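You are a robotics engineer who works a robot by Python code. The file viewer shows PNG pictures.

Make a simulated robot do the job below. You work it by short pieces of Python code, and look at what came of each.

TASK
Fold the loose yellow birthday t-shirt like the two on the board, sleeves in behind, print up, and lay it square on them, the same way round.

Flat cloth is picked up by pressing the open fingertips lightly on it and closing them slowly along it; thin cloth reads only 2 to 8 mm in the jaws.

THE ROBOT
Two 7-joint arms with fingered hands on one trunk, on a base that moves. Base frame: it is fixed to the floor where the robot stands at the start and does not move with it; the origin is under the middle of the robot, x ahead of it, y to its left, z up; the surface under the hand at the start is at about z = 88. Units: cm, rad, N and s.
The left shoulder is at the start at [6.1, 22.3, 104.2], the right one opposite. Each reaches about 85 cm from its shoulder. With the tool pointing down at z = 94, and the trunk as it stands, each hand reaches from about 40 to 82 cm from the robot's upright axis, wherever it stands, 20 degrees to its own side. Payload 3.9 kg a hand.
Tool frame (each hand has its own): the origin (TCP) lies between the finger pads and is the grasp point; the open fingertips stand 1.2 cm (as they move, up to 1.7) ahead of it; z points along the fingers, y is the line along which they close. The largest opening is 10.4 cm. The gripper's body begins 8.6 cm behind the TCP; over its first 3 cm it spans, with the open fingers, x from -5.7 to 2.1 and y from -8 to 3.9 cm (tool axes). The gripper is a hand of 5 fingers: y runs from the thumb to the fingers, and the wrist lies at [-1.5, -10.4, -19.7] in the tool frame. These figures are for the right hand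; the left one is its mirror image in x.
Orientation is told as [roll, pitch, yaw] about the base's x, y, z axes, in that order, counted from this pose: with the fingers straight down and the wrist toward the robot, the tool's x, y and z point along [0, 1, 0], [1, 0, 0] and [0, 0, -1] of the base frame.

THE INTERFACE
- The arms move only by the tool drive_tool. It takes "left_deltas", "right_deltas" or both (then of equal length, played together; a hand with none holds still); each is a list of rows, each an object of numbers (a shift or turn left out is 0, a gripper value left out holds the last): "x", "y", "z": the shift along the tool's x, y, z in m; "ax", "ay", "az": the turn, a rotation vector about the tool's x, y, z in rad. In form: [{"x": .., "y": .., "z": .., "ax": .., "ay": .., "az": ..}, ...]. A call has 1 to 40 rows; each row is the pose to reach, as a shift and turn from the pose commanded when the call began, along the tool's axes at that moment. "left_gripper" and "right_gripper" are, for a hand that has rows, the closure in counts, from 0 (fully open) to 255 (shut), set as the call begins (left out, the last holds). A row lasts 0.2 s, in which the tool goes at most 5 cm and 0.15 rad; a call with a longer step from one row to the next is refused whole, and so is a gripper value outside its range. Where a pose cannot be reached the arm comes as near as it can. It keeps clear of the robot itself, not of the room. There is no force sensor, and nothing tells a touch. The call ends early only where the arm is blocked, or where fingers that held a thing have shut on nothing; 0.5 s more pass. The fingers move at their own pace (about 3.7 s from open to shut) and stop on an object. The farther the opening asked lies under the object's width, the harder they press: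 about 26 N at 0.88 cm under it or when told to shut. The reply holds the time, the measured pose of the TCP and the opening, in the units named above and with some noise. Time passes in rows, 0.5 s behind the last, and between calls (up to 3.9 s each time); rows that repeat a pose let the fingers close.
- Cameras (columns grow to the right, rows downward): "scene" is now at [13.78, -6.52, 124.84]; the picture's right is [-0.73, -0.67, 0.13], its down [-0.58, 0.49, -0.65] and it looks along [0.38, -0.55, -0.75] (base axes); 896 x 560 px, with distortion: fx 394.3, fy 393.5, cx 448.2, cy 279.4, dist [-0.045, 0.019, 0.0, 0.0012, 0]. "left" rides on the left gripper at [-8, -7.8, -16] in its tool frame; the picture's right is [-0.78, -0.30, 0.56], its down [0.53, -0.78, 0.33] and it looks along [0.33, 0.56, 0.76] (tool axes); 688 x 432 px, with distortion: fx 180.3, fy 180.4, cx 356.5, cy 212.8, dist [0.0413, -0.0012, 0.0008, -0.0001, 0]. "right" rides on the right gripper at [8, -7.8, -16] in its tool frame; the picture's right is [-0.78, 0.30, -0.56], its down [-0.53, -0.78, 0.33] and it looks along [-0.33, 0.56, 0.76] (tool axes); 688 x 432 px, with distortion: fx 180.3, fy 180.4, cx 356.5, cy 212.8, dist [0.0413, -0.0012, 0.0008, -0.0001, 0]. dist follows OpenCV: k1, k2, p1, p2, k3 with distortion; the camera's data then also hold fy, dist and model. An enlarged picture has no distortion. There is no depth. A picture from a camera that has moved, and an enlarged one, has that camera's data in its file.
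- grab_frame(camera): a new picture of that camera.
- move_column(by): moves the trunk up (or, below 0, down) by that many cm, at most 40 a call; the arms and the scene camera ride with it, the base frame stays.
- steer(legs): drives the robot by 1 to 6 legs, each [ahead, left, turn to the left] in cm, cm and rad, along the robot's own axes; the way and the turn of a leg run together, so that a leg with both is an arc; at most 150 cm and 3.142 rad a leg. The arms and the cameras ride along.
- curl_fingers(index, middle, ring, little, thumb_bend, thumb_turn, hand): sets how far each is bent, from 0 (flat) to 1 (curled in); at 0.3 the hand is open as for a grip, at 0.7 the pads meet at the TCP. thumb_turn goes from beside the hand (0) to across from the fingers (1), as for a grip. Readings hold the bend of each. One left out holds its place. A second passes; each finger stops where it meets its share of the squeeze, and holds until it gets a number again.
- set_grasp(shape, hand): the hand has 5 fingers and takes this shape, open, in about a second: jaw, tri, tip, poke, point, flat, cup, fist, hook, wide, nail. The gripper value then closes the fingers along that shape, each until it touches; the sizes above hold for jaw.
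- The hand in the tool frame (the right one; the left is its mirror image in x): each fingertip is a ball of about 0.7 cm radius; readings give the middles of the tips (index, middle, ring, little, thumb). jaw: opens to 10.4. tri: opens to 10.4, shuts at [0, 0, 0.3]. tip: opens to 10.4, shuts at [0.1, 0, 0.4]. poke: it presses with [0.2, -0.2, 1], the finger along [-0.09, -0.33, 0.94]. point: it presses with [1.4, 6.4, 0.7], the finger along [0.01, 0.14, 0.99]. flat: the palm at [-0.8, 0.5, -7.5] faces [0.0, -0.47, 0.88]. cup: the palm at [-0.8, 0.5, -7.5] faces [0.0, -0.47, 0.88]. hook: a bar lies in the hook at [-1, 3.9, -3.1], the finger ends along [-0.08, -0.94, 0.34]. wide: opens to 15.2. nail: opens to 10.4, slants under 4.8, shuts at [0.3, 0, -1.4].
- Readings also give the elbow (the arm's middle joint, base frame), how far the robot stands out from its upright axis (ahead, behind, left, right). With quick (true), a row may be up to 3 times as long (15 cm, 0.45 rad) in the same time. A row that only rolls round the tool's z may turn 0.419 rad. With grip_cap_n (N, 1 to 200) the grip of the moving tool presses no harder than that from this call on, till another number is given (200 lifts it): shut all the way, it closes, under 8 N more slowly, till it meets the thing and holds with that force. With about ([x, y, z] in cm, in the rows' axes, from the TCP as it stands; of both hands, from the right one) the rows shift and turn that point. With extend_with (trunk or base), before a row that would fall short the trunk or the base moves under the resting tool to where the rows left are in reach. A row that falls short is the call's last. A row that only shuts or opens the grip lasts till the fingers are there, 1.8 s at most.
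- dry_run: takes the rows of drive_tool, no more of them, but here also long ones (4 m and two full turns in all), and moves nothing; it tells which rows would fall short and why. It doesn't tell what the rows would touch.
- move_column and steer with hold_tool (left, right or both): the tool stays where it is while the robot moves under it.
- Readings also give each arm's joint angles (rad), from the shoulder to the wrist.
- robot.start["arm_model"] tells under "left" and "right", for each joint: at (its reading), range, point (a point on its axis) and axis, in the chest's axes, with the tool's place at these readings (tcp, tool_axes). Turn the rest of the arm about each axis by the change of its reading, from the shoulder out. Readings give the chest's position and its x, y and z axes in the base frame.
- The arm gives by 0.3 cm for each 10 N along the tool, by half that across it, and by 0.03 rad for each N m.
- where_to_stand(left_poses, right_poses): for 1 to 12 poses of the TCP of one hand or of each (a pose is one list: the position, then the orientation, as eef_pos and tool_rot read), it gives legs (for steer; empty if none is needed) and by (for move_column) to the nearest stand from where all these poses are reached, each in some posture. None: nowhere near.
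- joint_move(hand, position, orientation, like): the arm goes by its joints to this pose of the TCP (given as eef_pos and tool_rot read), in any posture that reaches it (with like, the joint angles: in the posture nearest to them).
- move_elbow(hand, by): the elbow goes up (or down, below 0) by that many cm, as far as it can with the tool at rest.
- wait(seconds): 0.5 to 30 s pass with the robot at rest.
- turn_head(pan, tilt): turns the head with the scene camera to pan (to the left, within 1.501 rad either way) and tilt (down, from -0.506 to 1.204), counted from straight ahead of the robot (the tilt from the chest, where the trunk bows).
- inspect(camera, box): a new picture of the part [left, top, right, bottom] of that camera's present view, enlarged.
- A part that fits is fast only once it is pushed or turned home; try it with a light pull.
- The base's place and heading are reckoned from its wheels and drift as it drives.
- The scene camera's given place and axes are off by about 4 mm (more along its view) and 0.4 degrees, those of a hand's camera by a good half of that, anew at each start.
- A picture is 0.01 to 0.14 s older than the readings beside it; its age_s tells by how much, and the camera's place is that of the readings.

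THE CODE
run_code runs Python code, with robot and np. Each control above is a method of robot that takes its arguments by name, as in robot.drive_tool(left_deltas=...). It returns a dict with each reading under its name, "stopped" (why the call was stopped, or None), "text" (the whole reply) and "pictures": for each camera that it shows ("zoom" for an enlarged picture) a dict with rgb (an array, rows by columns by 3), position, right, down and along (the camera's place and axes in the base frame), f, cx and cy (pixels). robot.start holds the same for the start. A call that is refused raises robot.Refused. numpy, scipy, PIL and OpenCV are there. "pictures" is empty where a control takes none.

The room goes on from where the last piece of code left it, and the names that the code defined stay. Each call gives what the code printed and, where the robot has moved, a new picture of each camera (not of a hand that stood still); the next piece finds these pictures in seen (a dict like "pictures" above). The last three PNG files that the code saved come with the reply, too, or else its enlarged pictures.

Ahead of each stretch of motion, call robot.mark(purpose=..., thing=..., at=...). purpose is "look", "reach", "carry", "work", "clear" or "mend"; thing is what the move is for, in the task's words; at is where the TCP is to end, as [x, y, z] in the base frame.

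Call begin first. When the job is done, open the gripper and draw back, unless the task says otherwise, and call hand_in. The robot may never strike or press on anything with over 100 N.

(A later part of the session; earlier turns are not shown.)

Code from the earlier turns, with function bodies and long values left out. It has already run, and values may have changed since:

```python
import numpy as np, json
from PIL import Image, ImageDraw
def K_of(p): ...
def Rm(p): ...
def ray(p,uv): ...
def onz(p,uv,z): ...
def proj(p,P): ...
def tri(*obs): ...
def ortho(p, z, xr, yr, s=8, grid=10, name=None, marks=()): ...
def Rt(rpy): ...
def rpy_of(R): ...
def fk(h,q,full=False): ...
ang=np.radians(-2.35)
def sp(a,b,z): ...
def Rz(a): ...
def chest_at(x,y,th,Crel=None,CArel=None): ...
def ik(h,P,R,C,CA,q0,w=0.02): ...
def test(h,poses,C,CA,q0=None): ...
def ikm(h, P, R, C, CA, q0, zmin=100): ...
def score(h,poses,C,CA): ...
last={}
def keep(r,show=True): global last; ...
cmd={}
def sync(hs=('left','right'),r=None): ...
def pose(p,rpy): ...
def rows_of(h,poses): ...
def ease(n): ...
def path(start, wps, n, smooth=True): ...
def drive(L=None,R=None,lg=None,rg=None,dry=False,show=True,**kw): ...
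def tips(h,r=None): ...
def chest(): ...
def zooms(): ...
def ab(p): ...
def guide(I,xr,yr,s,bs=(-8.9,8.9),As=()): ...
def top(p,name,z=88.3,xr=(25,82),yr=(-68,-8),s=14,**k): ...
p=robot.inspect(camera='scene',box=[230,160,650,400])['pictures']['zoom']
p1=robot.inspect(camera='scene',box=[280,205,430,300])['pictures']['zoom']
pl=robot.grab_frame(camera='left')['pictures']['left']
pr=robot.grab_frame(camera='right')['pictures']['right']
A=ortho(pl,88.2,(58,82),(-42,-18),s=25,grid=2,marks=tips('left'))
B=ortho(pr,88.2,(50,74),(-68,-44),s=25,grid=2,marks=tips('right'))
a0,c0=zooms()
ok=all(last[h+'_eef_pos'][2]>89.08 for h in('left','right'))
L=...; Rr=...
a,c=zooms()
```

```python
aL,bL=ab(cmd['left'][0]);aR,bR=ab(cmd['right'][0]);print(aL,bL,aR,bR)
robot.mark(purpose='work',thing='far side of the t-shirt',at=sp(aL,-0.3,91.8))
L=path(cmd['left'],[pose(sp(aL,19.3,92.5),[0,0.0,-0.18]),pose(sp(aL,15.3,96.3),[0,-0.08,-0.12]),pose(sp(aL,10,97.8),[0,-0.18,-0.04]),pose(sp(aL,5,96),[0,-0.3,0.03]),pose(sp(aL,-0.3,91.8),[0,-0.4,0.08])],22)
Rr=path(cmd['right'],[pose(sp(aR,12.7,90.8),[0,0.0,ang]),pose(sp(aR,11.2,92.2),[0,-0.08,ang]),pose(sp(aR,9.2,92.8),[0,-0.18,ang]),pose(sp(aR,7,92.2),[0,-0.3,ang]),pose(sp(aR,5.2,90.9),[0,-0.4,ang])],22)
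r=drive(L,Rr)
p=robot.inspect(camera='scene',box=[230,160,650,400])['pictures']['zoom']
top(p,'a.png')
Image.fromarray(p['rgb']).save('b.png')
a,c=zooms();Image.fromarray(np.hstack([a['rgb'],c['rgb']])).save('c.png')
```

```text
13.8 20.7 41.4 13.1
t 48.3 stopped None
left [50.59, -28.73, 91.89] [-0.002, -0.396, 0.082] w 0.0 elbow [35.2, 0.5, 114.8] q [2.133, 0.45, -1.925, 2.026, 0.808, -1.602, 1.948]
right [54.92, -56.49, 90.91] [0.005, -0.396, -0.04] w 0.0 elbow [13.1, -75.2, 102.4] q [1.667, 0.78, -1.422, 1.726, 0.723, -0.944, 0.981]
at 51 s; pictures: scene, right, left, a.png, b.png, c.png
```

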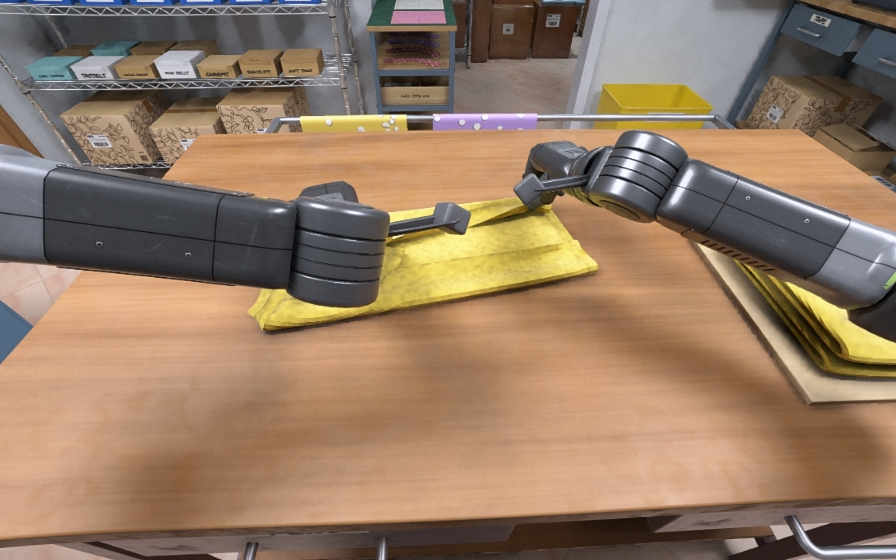

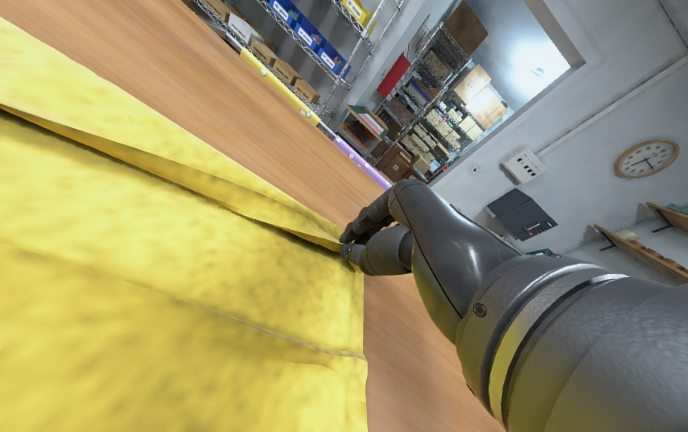

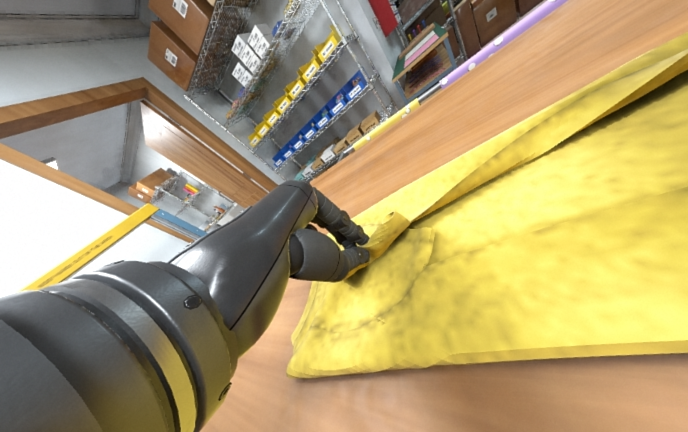

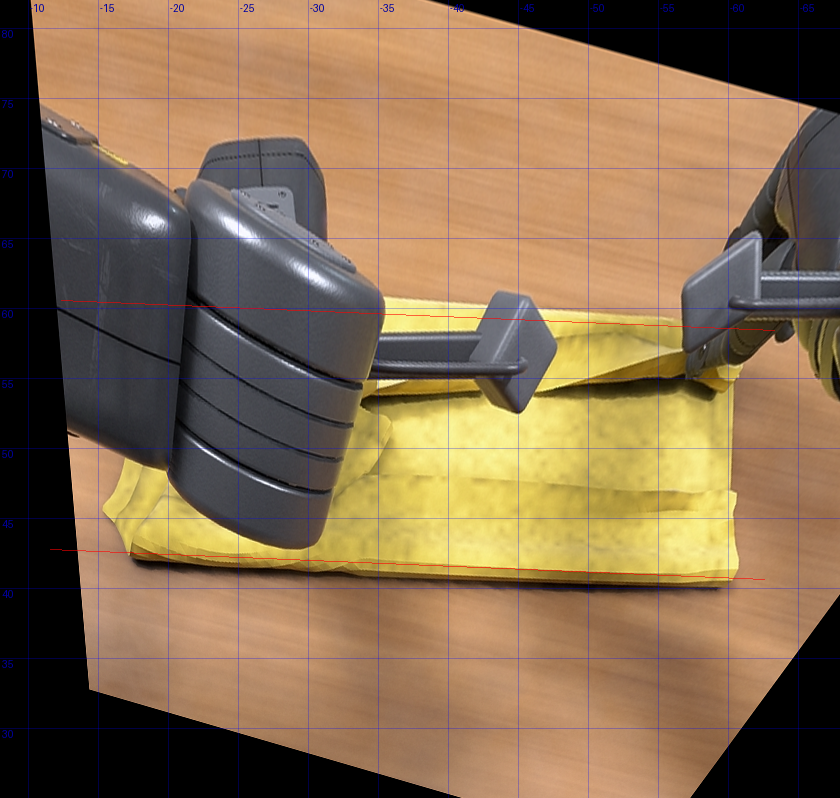

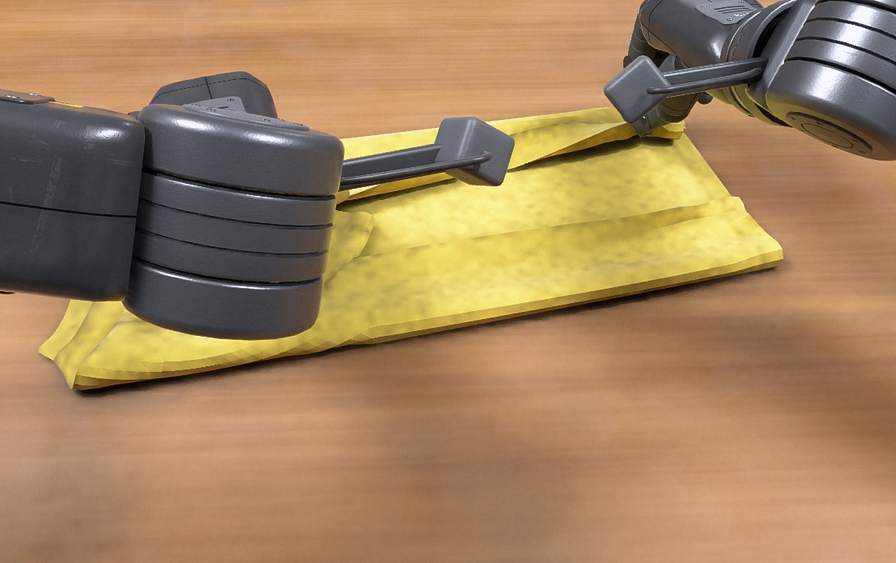

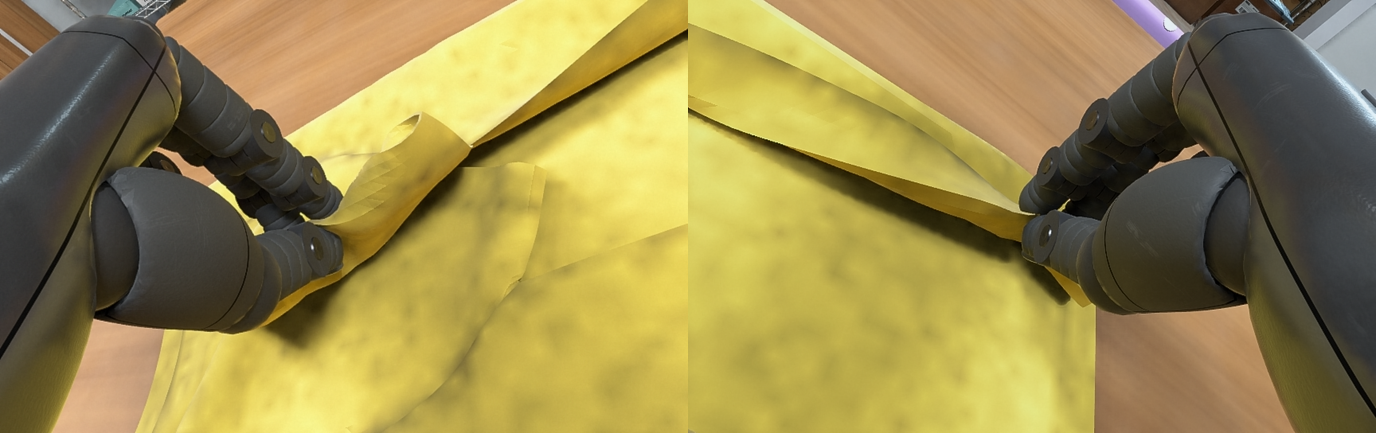

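```python
robot.mark(purpose='work',thing='far side of the t-shirt',at=sp(aL,-2.4,91.4))
L=path(cmd['left'],[pose(sp(aL,-2.4,91.4),[0,-0.35,0.08])],5)
Rr=path(cmd['right'],[pose(sp(aR,3.9,90.8),[0,-0.35,ang])],5)
r=drive(L,Rr)
p=robot.inspect(camera='scene',box=[230,160,650,400])['pictures']['zoom']
top(p,'a.png')
top(r['pictures']['left'],'b.png')
top(r['pictures']['right'],'c.png')
```

```text
t 52.1 stopped None
left [48.47, -28.67, 91.43] [0.002, -0.351, 0.079] w 0.0 elbow [35.1, 0.5, 115.0] q [2.136, 0.45, -1.909, 2.07, 0.862, -1.623, 1.969]
right [53.66, -56.44, 90.74] [-0.002, -0.351, -0.037] w 0.0 elbow [12.8, -75.5, 102.8] q [1.681, 0.791, -1.424, 1.751, 0.777, -0.984, 0.955]
Traceback (most recent call last):
  File "code25", line 8, in <module>
    top(r['pictures']['left'],'b.png')
        ~~~~~~~~~~~~~^^^^^^^^
KeyError: 'left'
at 53 s; pictures: scene, right, left, a.png
```

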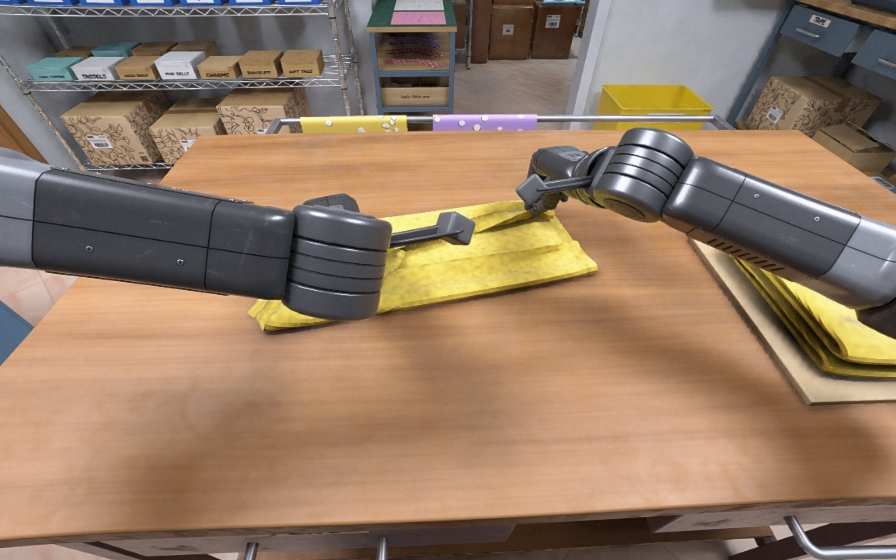

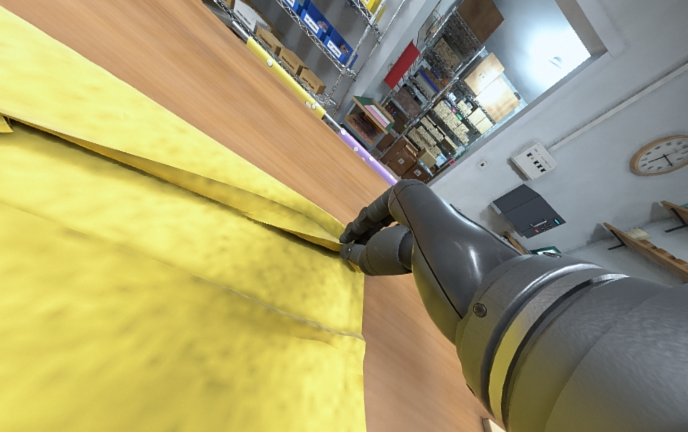

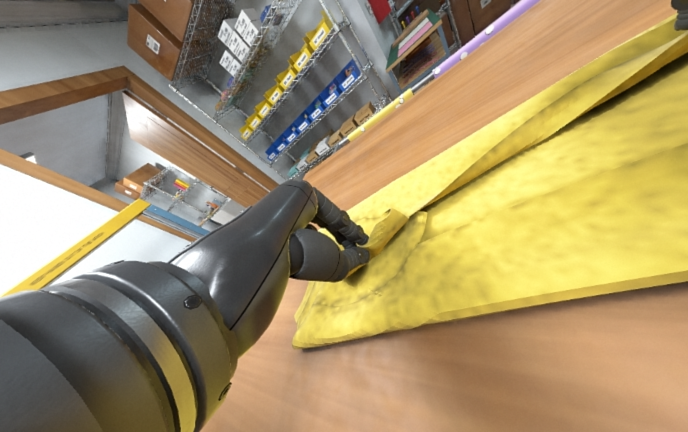

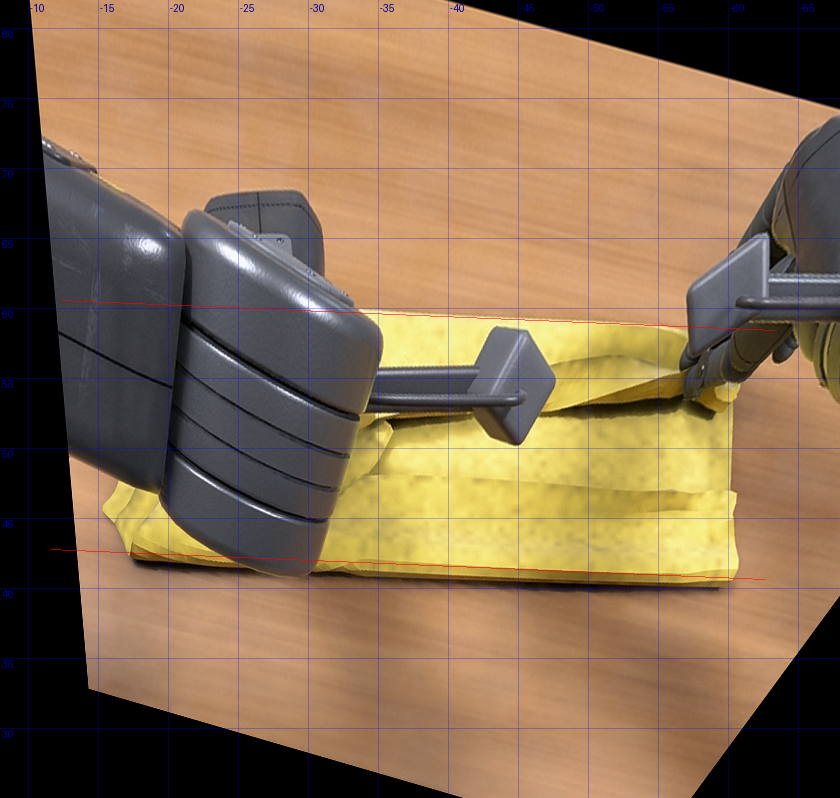

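```python
robot.mark(purpose='clear',thing='far side of the t-shirt',at=sp(aL,-12,97))
L=path(cmd['left'],[pose(sp(aL,-2.9,91.6),[0,-0.3,0.06])],3,False);L+=path(L[-1],[pose(sp(aL-0.2,-2.4,91.9),[0,0.0,0.0]),pose(sp(aL-0.3,-2.4,91.5),[0,0.25,ang])],7,False)
L+=path(L[-1],[pose(sp(aL-0.5,-11,91.4),[0,0.25,ang])],11,False);L+=path(L[-1],[pose(sp(aL,-12.5,94),[0,0.25,ang]),pose(sp(aL,-11,101),[0,0.3,-0.3])],7)
Rr=path(cmd['right'],[pose(sp(aR,3.6,91.0),[0,-0.3,ang])],3,False);Rr+=path(Rr[-1],[pose(sp(aR,3.9,91.3),[0,0.0,ang]),pose(sp(aR,3.9,90.9),[0,0.25,ang])],7,False)
Rr+=path(Rr[-1],[pose(sp(aR,-2.5,90.85),[0,0.25,ang])],11,False);Rr+=path(Rr[-1],[pose(sp(aR+0.5,-4,93.5),[0,0.25,ang]),pose(sp(aR+2,-6.5,100),[0,0.2,0.3])],7)
r=drive(L,Rr,lg=150,rg=150)
p=robot.inspect(camera='scene',box=[230,160,650,400])['pictures']['zoom']
top(p,'a.png')
Image.fromarray(p['rgb']).save('b.png')
```

```text
t 59.6 stopped None
left [39.83, -28.22, 101.1] [0.0, 0.302, -0.298] w 4.4 elbow [33.1, 4.3, 117.7] q [2.234, 0.56, -1.56, 1.817, 1.712, -1.602, 1.203]
right [43.16, -58.08, 100.0] [0.003, 0.199, 0.302] w 4.46 elbow [12.9, -74.8, 109.8] q [1.955, 0.764, -1.323, 1.531, 1.597, -1.529, 0.255]
at 60 s; pictures: scene, right, left, a.png, b.png
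```

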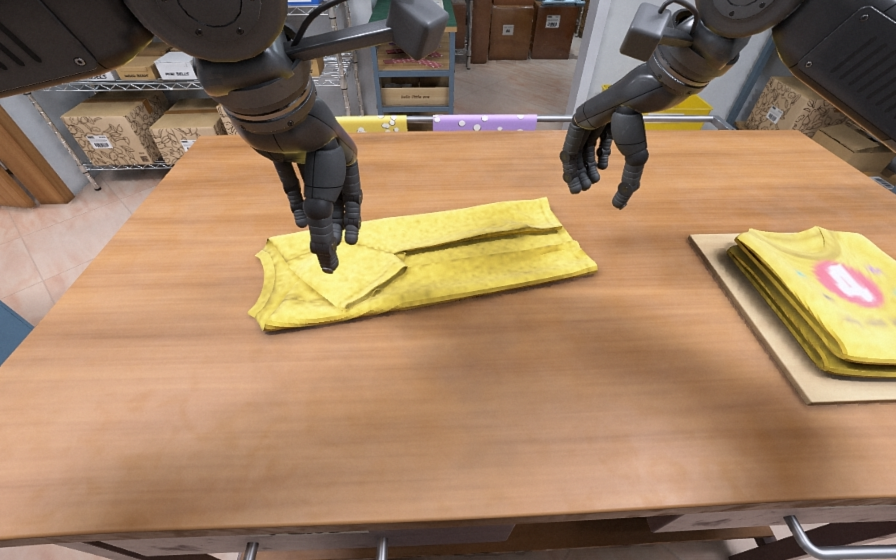

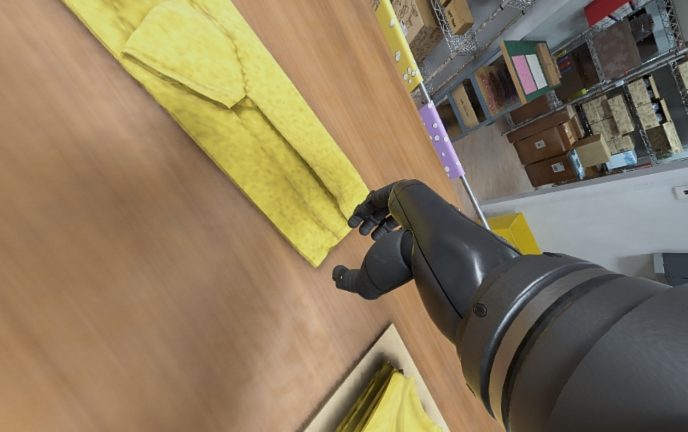

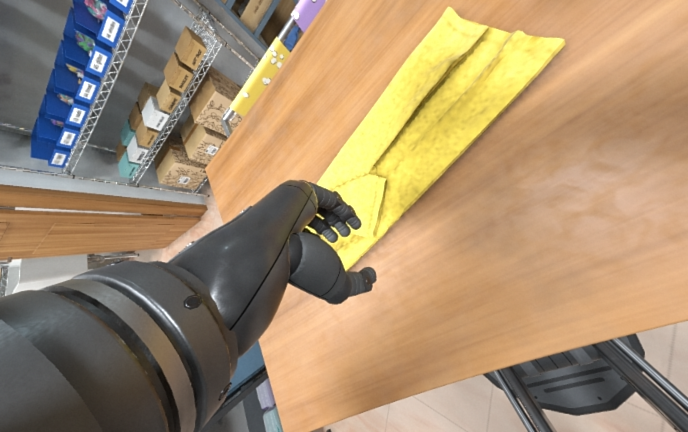

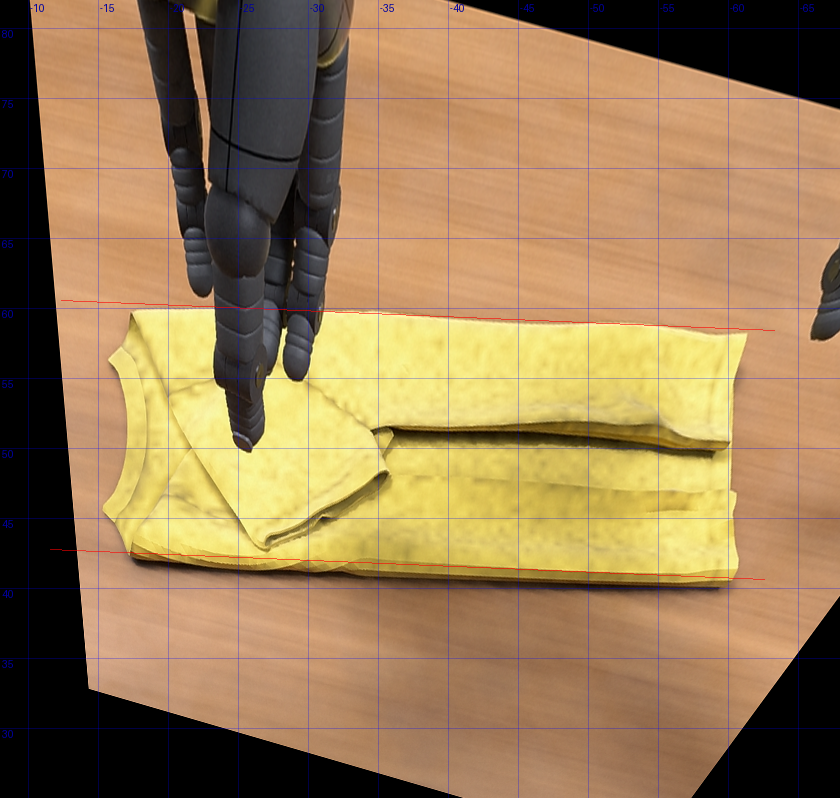

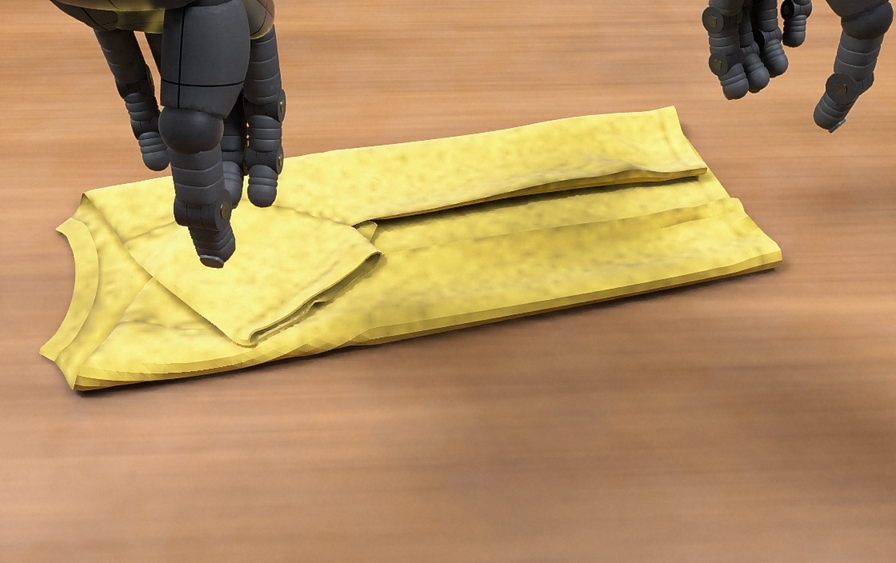

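```python
d=np.radians
Ls=[[55.5,-58.8,89,0,0,d(-70)],[56.5,-39,104,0,-0.1,d(-80)],[57.3,-20,91.5,0,-0.3,d(-90)],[55.5,-40,89,0,0,d(-120)],[55.5,-40,112,0,0,d(-120)]]
Rs=[[42.2,-58.3,89,0,0,d(75)],[43,-39,104,0,0.1,d(70)],[44,-19.5,91.5,0,0.25,d(62)],[43.5,-39.5,89,0,0,d(-60)],[43.5,-39.5,112,0,0,d(-60)]]
for th in(-0.238,-0.35,-0.45):
  for y in(-25,-32,-38,-44):
    for back in(0,):
        x=-6.39+0.24*(y+25.16)-back
        C,CA=chest_at(x,y,th)
        print('%.1f %.0f %.2f'%(x,y,th),'L',score('left',Ls,C,CA),' R',score('right',Rs,C,CA))
z=robot.inspect(camera='left',box=[440,300,688,432])
```

```text
-6.4 -25 -0.24 L !2.07 0.65 0.73 !0.34 !4.95  R 0.60 0.47 0.29 0.30 0.29
-8.0 -32 -0.24 L 0.20 0.63 0.58 0.32 !4.19  R 0.64 0.54 0.03 0.30 0.18
-9.5 -38 -0.24 L 0.43 0.57 0.47 0.29 !4.02  R 0.70 0.44 !4.10 0.12 !0.18
-10.9 -44 -0.24 L 0.60 0.49 0.34 0.28 !4.33  R 0.72 0.24 !8.80 !1.75 !4.46
-6.4 -25 -0.35 L 0.12 0.66 0.76 0.44 !3.02  R 0.57 0.53 0.13 0.30 0.29
-8.0 -32 -0.35 L 0.47 0.61 0.64 0.42 !2.28  R 0.63 0.45 !2.71 0.18 0.06
-9.5 -38 -0.35 L 0.66 0.55 0.52 0.38 !2.16  R 0.68 0.27 !7.30 !0.22 !2.76
-10.9 -44 -0.35 L 0.81 0.47 0.36 0.29 !2.59  R 0.64 0.04 !12.07 !4.98 !7.07
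-6.4 -25 -0.45 L 0.42 0.64 0.68 0.48 !1.33  R 0.53 0.47 !0.42 0.28 0.18
-8.0 -32 -0.45 L 0.67 0.59 0.58 0.43 !0.63  R 0.60 0.30 !5.57 0.06 !0.96
-9.5 -38 -0.45 L 0.83 0.56 0.55 0.39 !0.61  R 0.62 0.11 !10.20 !3.10 !5.06
-10.9 -44 -0.45 L 0.83 0.51 0.33 0.33 !1.23  R 0.48 !1.97 !15.01 !7.83 !9.36
at 60 s; pictures: 077_zoom.png
```

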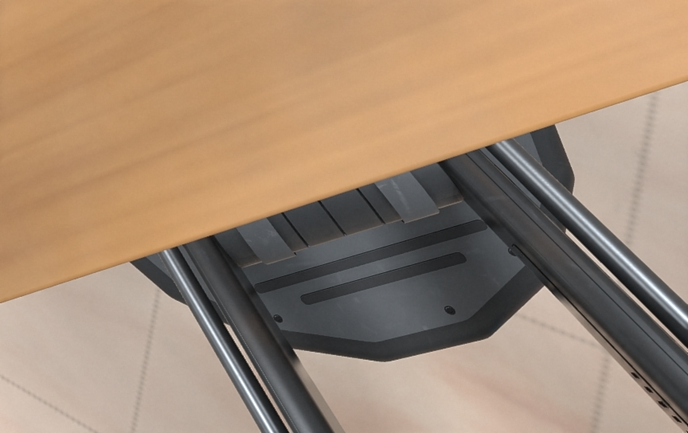

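```python
for yl in(-50,-55,-60):
    L=path(cmd['left'],[pose([54,-52,97],[0,0.1,d(yl)]),pose([55.8,-58.8,93],[0,0,d(yl)]),pose([55.8,-58.8,89],[0,0,d(yl)])],14)
    L+=path(L[-1],[pose([56.5,-52,99],[0,-0.05,d(yl-5)]),pose([56.5,-39,104],[0,-0.1,d(-75)]),pose([57.3,-20,91.5],[0,-0.3,d(-95)])],24)
    Rr=path(cmd['right'],[pose([42.2,-58.3,95],[0,0,d(75)]),pose([42.2,-58.3,89],[0,0,d(75)])],14)
    Rr+=path(Rr[-1],[pose([42.5,-52,99],[0,0.05,d(73)]),pose([43,-39,104],[0,0.1,d(70)]),pose([44,-19.5,91.5],[0,0.25,d(65)])],24)
    print(yl);drive(L,Rr,dry=True)
pl=robot.grab_frame(camera='left')['pictures']['left'];pr=robot.grab_frame(camera='right')['pictures']['right']
top(pl,'a.png',z=88.6,xr=(32,68));top(pr,'b.png',z=88.6,xr=(32,68))
```

```text
-50
left hand would fall short: row 11, 12, 13, 14, 15, 16 (row 11: the arm would meet the robot's body; short by 2.6 cm and 0.035 rad; another posture of the arm reaches the last pose; with extend_with the robot looks for a place from which the rows are in reach)
left fingertips at the last pose, as now bent (base frame): [[56.4, -22.7, 92.1], [58.1, -22.8, 92.0], [59.7, -22.9, 92.4], [61.2, -22.9, 93.7], [57.5, -17.2, 90.4]]
right fingertips at the last pose, as now bent (base frame): [[44.5, -16.7, 90.4], [46.0, -17.4, 90.4], [47.5, -18.0, 90.8], [49.1, -18.2, 91.9], [42.6, -22.1, 92.0]]
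-55
left hand would fall short: row 11, 12, 13, 14, 15, 16, 17 (row 11: the arm is stretched; short by 3.2 cm and 0.035 rad; another posture of the arm reaches the last pose; with extend_with the robot looks for a place from which the rows are in reach)
left fingertips at the last pose, as now bent (base frame): [[56.4, -22.7, 92.1], [58.1, -22.8, 92.0], [59.7, -22.9, 92.4], [61.2, -22.9, 93.7], [57.5, -17.2, 90.4]]
right fingertips at the last pose, as now bent (base frame): [[44.5, -16.7, 90.4], [46.0, -17.4, 90.4], [47.5, -18.0, 90.8], [49.1, -18.2, 91.9], [42.6, -22.1, 92.0]]
-60
left hand would fall short: row 10, 11, 12, 13, 14, 15, 16, 17, 18 (row 10: the arm would meet the robot's body; short by 0.3 cm and 0.0 rad; another posture of the arm reaches the last pose; with extend_with the robot looks for a place from which the rows are in reach)
left fingertips at the last pose, as now bent (base frame): [[56.4, -22.7, 92.1], [58.1, -22.8, 92.0], [59.7, -22.9, 92.4], [61.2, -22.9, 93.7], [57.5, -17.2, 90.4]]
right fingertips at the last pose, as now bent (base frame): [[44.5, -16.7, 90.4], [46.0, -17.4, 90.4], [47.5, -18.0, 90.8], [49.1, -18.2, 91.9], [42.6, -22.1, 92.0]]
at 60 s; pictures: scene, a.png, b.png
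```

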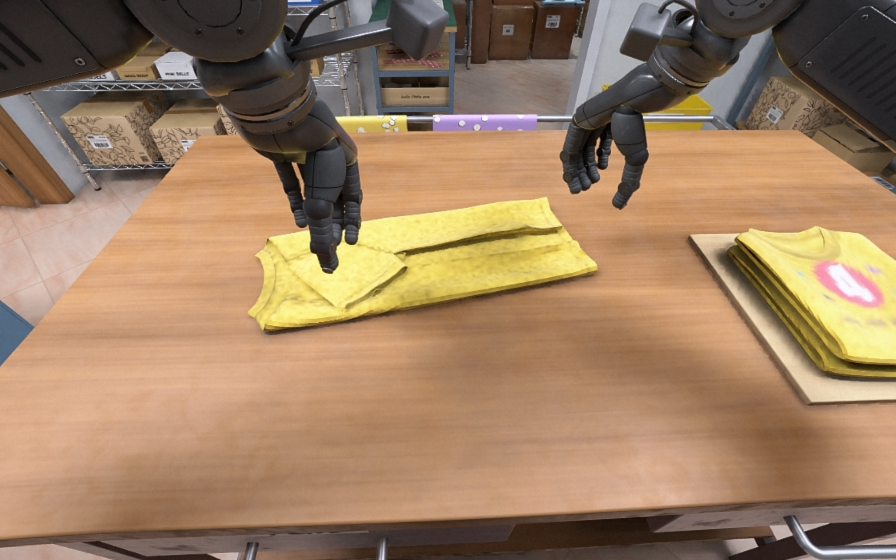

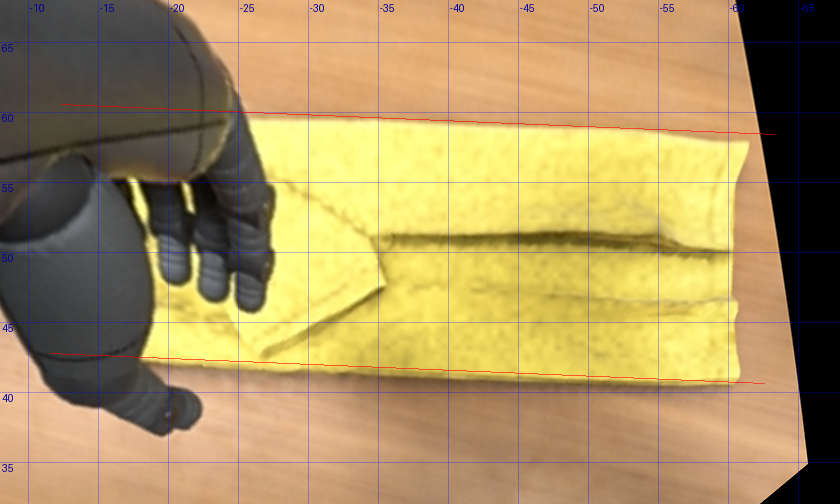

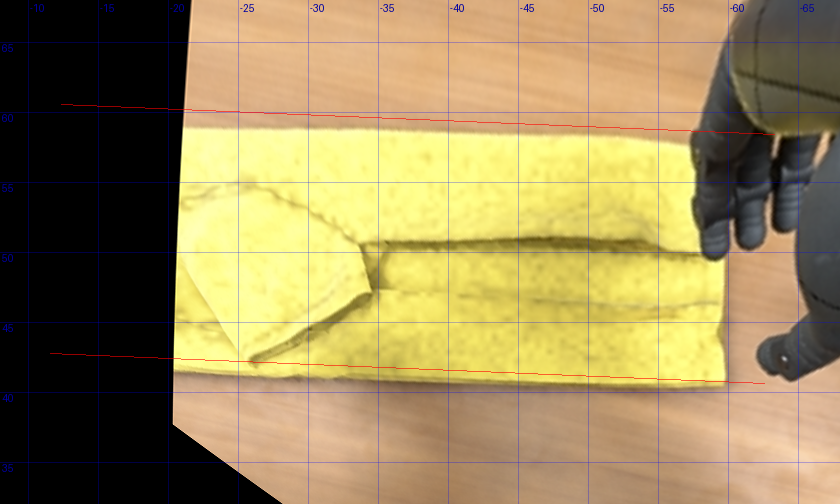

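```python
import re
def emu(poses,stand):
    x0,y0,t0=last['robot x, y, heading'];x,y,t=stand
    Rr_=Rz(t0-t)
    return [(np.array([x0,y0,0])+Rr_@(p-np.array([x,y,0])),Rr_@R) for p,R in poses]
def dry_at(stand,L,R):
    a={}
    if L is not None:a['left_deltas']=rows_of('left',emu(L,stand))
    if R is not None:a['right_deltas']=rows_of('right',emu(R,stand))
    t=robot.dry_run(**a)['text']
    return ' | '.join(l[:170] for l in t.split('\n') if 'fingertips' not in l)
def foldB(yl,yr,yr2,pr=0.2):
    L=[pose([52,-45,99],[0,0.1,d(-40)]),pose([55.8,-58.8,93],[0,0,d(yl)]),pose([55.8,-58.8,89],[0,0,d(yl)])]
    L+=path(L[-1],[pose([56.5,-52,99],[0,-0.05,d(yl-5)]),pose([56.5,-39,104],[0,-0.1,d(-80)]),pose([57.3,-20,91.5],[0,-0.3,d(-95)])],12)
    Rr=[pose([42.2,-60,99],[0,0,d(45)]),pose([42.2,-58.3,93],[0,0,d(yr)]),pose([42.2,-58.3,89],[0,0,d(yr)])]
    Rr+=path(Rr[-1],[pose([42.5,-52,99],[0,0.05,d(yr)]),pose([43,-39,104],[0,0.1,d(yr)]),pose([44,-19.5,91.5],[0,pr,d(yr2)])],12)
    return L,Rr
for y in(-29,-32,-35):
  for th in(-0.2,-0.238,-0.29):
    stand=(-6.39+0.24*(y+25.16),y,th)
    print(np.round(stand,2),dry_at(stand,*foldB(-65,70,65)))
```

```text
[ -7.31 -29.    -0.2 ] left hand would fall short: row 2, 3, 4 (row 2: joint 2 at its end (1 is at the shoulder); short by 1.7 cm and 0.052 rad; another posture of the arm reaches the last pose
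[ -7.31 -29.    -0.24] left hand would fall short: row 2 (row 2: the arm is stretched; short by 0.5 cm and 0.017 rad; another posture of the arm reaches the last pose; with extend_with the robo
[ -7.31 -29.    -0.29] every row is in reach
[ -8.03 -32.    -0.2 ] every row is in reach
[ -8.03 -32.    -0.24] every row is in reach
[ -8.03 -32.    -0.29] right hand would fall short: row 15 (row 15: joint 2 at its end (1 is at the shoulder); short by 1.1 cm and 0.0 rad; no clear posture reaches the last pose from here; it 
[ -8.75 -35.    -0.2 ] every row is in reach
[ -8.75 -35.    -0.24] right hand would fall short: row 15 (row 15: joint 2 at its end (1 is at the shoulder); short by 3.2 cm and 0.017 rad; no clear posture reaches the last pose from here; i
[ -8.75 -35.    -0.29] right hand would fall short: row 13, 14, 15 (row 13: the arm would meet the robot's body; short by 0.5 cm and 0.0 rad; no clear posture reaches the last pose from here; i
at 60 s; pictures: scene
```

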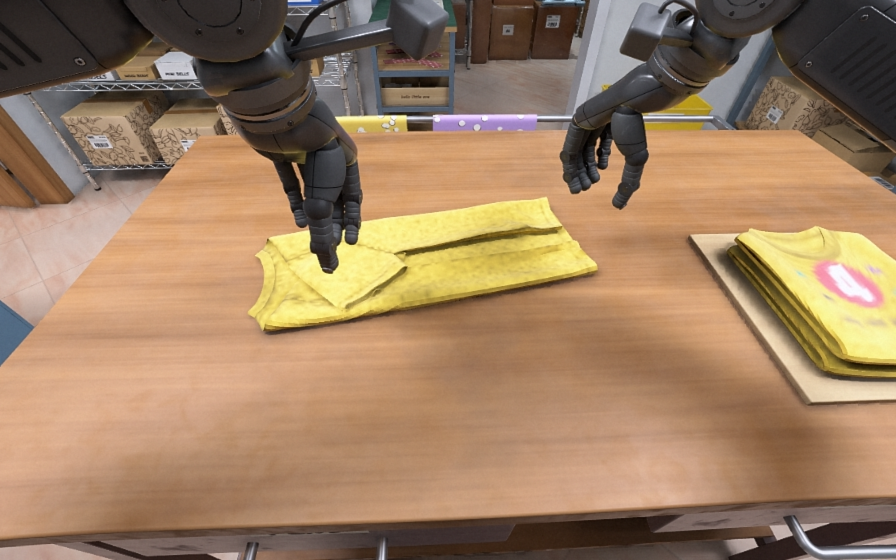

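```python
robot.mark(purpose='reach',thing='hem corners of the t-shirt',at=[55.2,-58.3,92.5])
r=keep(robot.steer(legs=[[0.3,-6.8,0.0]]));print(r['robot x, y, heading']);sync()
L=path(cmd['left'],[pose([51,-47,99],[0,0.1,d(-42)]),pose([55.0,-58.2,92.5],[0,0.03,d(-68)])],12)
Rr=path(cmd['right'],[pose([41.8,-61,97],[0,0.05,d(52)]),pose([42.6,-58.0,92.5],[0,-0.05,d(76)])],12)
t=drive(L,Rr,dry=True)['text']
if t.startswith('every'):
    r=drive(L,Rr,lg=165,rg=165)
    pl=robot.grab_frame(camera='left')['pictures']['left'];pr=robot.grab_frame(camera='right')['pictures']['right']
    A=ortho(pl,88.6,(36,62),(-70,-46),s=25,grid=2,marks=np.vstack([tips('left'),tips('right')]));B=ortho(pr,88.6,(36,62),(-70,-46),s=25,grid=2,marks=np.vstack([tips('left'),tips('right')]))
    Image.fromarray(np.hstack([np.array(A),np.array(B)])).save('a.png')
    print(tips('left').round(1),tips('right').round(1))
```

```text
t 61.3 stopped None
left [38.46, -34.99, 101.1] [-0.002, 0.3, -0.298] w 4.4 elbow [31.7, -2.6, 117.7] q [2.234, 0.559, -1.56, 1.817, 1.71, -1.602, 1.204]
right [41.81, -64.8, 100.02] [0.003, 0.201, 0.3] w 4.46 elbow [11.6, -81.6, 109.8] q [1.955, 0.764, -1.323, 1.529, 1.597, -1.531, 0.257]
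[-7.87, -32.25, -0.236]
every row is in reach
left fingertips at the last pose, as now bent (base frame): [[55.5, -61.1, 92.0], [57.1, -60.4, 92.0], [58.6, -59.9, 92.4], [60.1, -59.5, 93.6], [53.9, -55.5, 92.3]]
right fingertips at the last pose, as now bent (base frame): [[42.8, -55.0, 92.3], [44.4, -55.4, 92.3], [46.0, -55.8, 92.7], [47.5, -56.1, 93.9], [41.9, -60.9, 92.1]]
t 64.9 stopped None
left [54.98, -58.22, 92.51] [-0.003, 0.03, -1.183] w 3.62 elbow [32.8, -25.6, 108.0] q [1.852, -0.14, -1.41, 0.545, 1.667, -1.136, -0.284]
right [42.6, -58.08, 92.51] [0.002, -0.054, 1.325] w 3.68 elbow [14.2, -80.0, 102.5] q [1.649, 0.679, -1.164, 1.401, 1.953, -1.424, -0.827]
[[ 55.3 -60.7  92. ]
 [ 56.9 -60.1  92. ]
 [ 58.4 -59.6  92.4]
 [ 60.1 -59.2  93.7]
 [ 53.9 -55.9  92.2]] [[ 42.6 -55.5  92.2]
 [ 44.3 -56.   92.4]
 [ 45.8 -56.2  92.6]
 [ 47.3 -56.5  93.8]
 [ 42.  -60.6  92.1]]
at 65 s; pictures: scene, right, left, a.png
```

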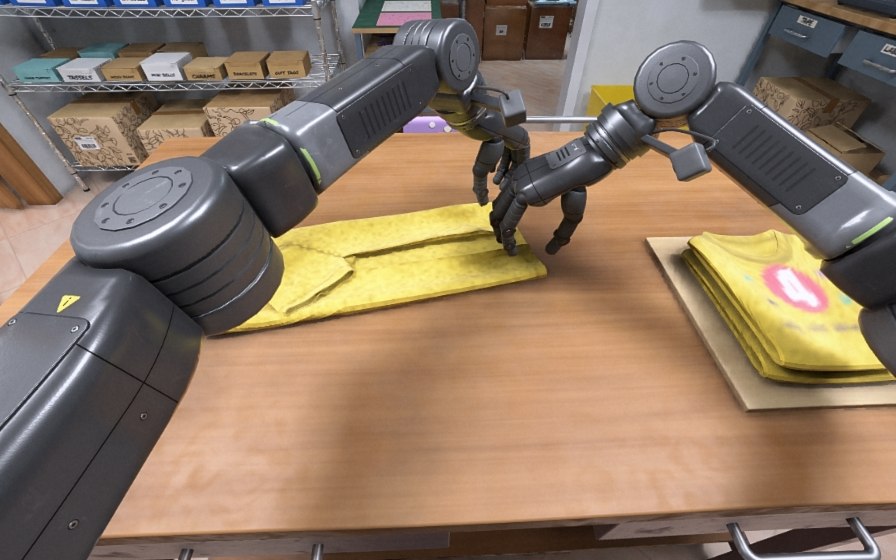

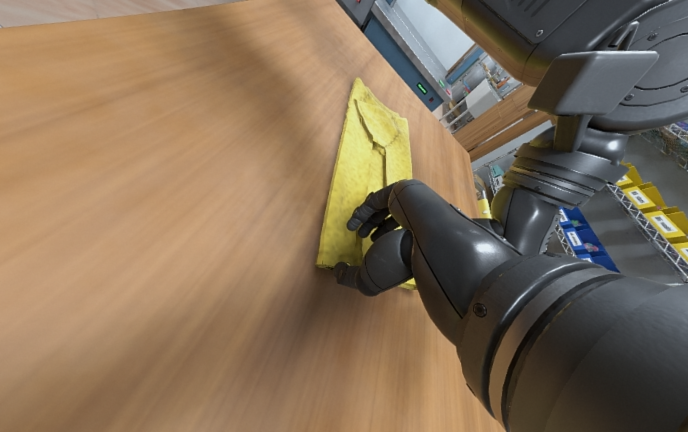

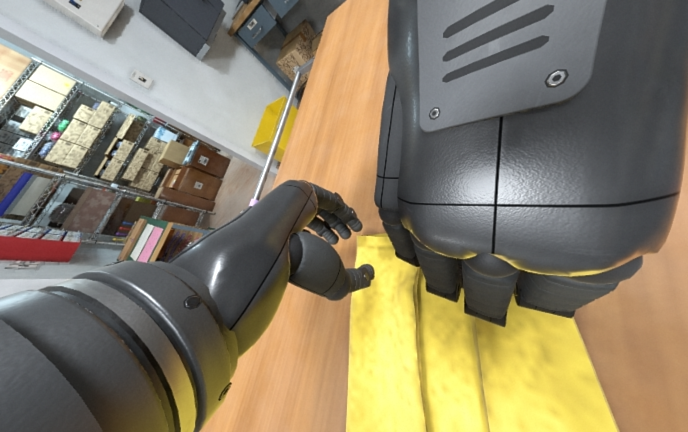

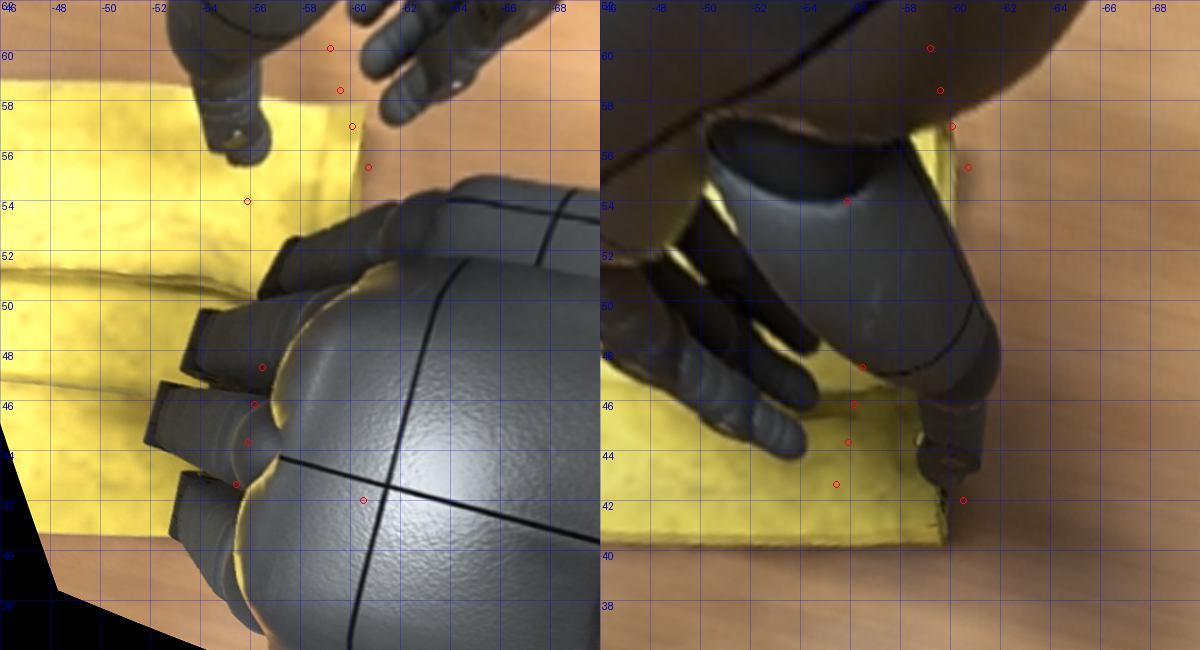

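```python
def ydir(yaw): return np.array([np.cos(yaw),np.sin(yaw),0])
yl,yr=d(-68),d(76)
pL=np.array([55.4,-58.4,89.0]);pR=np.array([42.4,-57.8,89.0])
robot.mark(purpose='reach',thing='hem corners of the t-shirt',at=list(pL))
L=path(cmd['left'],[pose(pL+[0,0,1.5],[0,0.04,yl]),pose(pL,[0,0.04,yl])],7)
Rr=path(cmd['right'],[pose(pR+[0,0,1.5],[0,-0.08,yr]),pose(pR,[0,-0.08,yr])],7)
r=drive(L,Rr)
for h in('left','right'): print(tips(h).round(2))
a0,c0=zooms()
ok=r['stopped'] is None and all(last[h+'_eef_pos'][2]>89.1 for h in('left','right'))
print('touch',ok)
if ok:
    robot.mark(purpose='work',thing='hem of the t-shirt',at=list(pL-1.2*ydir(yl)))
    L=path(cmd['left'],[pose(pL-1.2*ydir(yl),[0,0.04,yl])],7,False);L+=[L[-1]]*4
    Rr=path(cmd['right'],[pose(pR+1.5*ydir(yr),[0,-0.08,yr])],7,False)
    r=drive(L,Rr,lg=255,rg=255)
    for h in('left','right'): print(r[h+'_fingertips'],r[h+'_bend'])
a,c=zooms();Image.fromarray(np.vstack([np.hstack([a0['rgb'],c0['rgb']]),np.hstack([a['rgb'],c['rgb']])])).save('c.png')
p=robot.inspect(camera='scene',box=[430,180,590,300])['pictures']['zoom'];Image.fromarray(p['rgb']).save('b.png')
```

```text
t 66.7 stopped None
left [55.35, -58.42, 89.28] [0.004, 0.038, -1.183] w 3.72 elbow [32.5, -26.5, 106.3] q [1.798, -0.168, -1.41, 0.492, 1.641, -1.103, -0.325]
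right [42.38, -57.86, 89.53] [-0.004, -0.08, 1.323] w 3.78 elbow [13.5, -80.4, 100.6] q [1.574, 0.698, -1.157, 1.431, 1.936, -1.365, -0.86]
[[ 55.65 -60.93  88.72]
 [ 57.31 -60.29  88.8 ]
 [ 58.75 -59.82  89.17]
 [ 60.42 -59.41  90.44]
 [ 54.47 -56.02  89.11]]
[[ 42.42 -55.24  89.29]
 [ 44.07 -55.74  89.47]
 [ 45.8  -56.06  89.62]
 [ 47.06 -56.3   90.94]
 [ 41.79 -60.3   89.09]]
touch True
t 69.8 stopped None
left [54.84, -57.26, 89.38] [0.002, 0.037, -1.183] w 0.0 elbow [33.7, -24.0, 106.1] q [1.792, -0.084, -1.422, 0.649, 1.62, -1.098, -0.244]
right [42.8, -56.38, 89.49] [-0.004, -0.086, 1.323] w 0.92 elbow [14.2, -79.8, 100.5] q [1.573, 0.67, -1.157, 1.431, 1.923, -1.349, -0.838]
[[-0.55, 0.38, 0.34], [1.32, 0.38, 0.57], [2.68, 0.05, -0.04], [4.2, 0.22, -1.16], [-0.04, -1.03, 0.3]] [0.7, 0.7, 0.72, 0.72, 0.69, 1.0]
[[0.7, 1.37, 0.4], [-1.07, 1.18, 0.44], [-2.75, 0.72, -0.02], [-4.27, 0.91, -1.2], [0.2, -0.2, -0.09]] [0.65, 0.66, 0.7, 0.7, 0.68, 1.0]
at 70 s; pictures: scene, right, left, c.png, b.png
```

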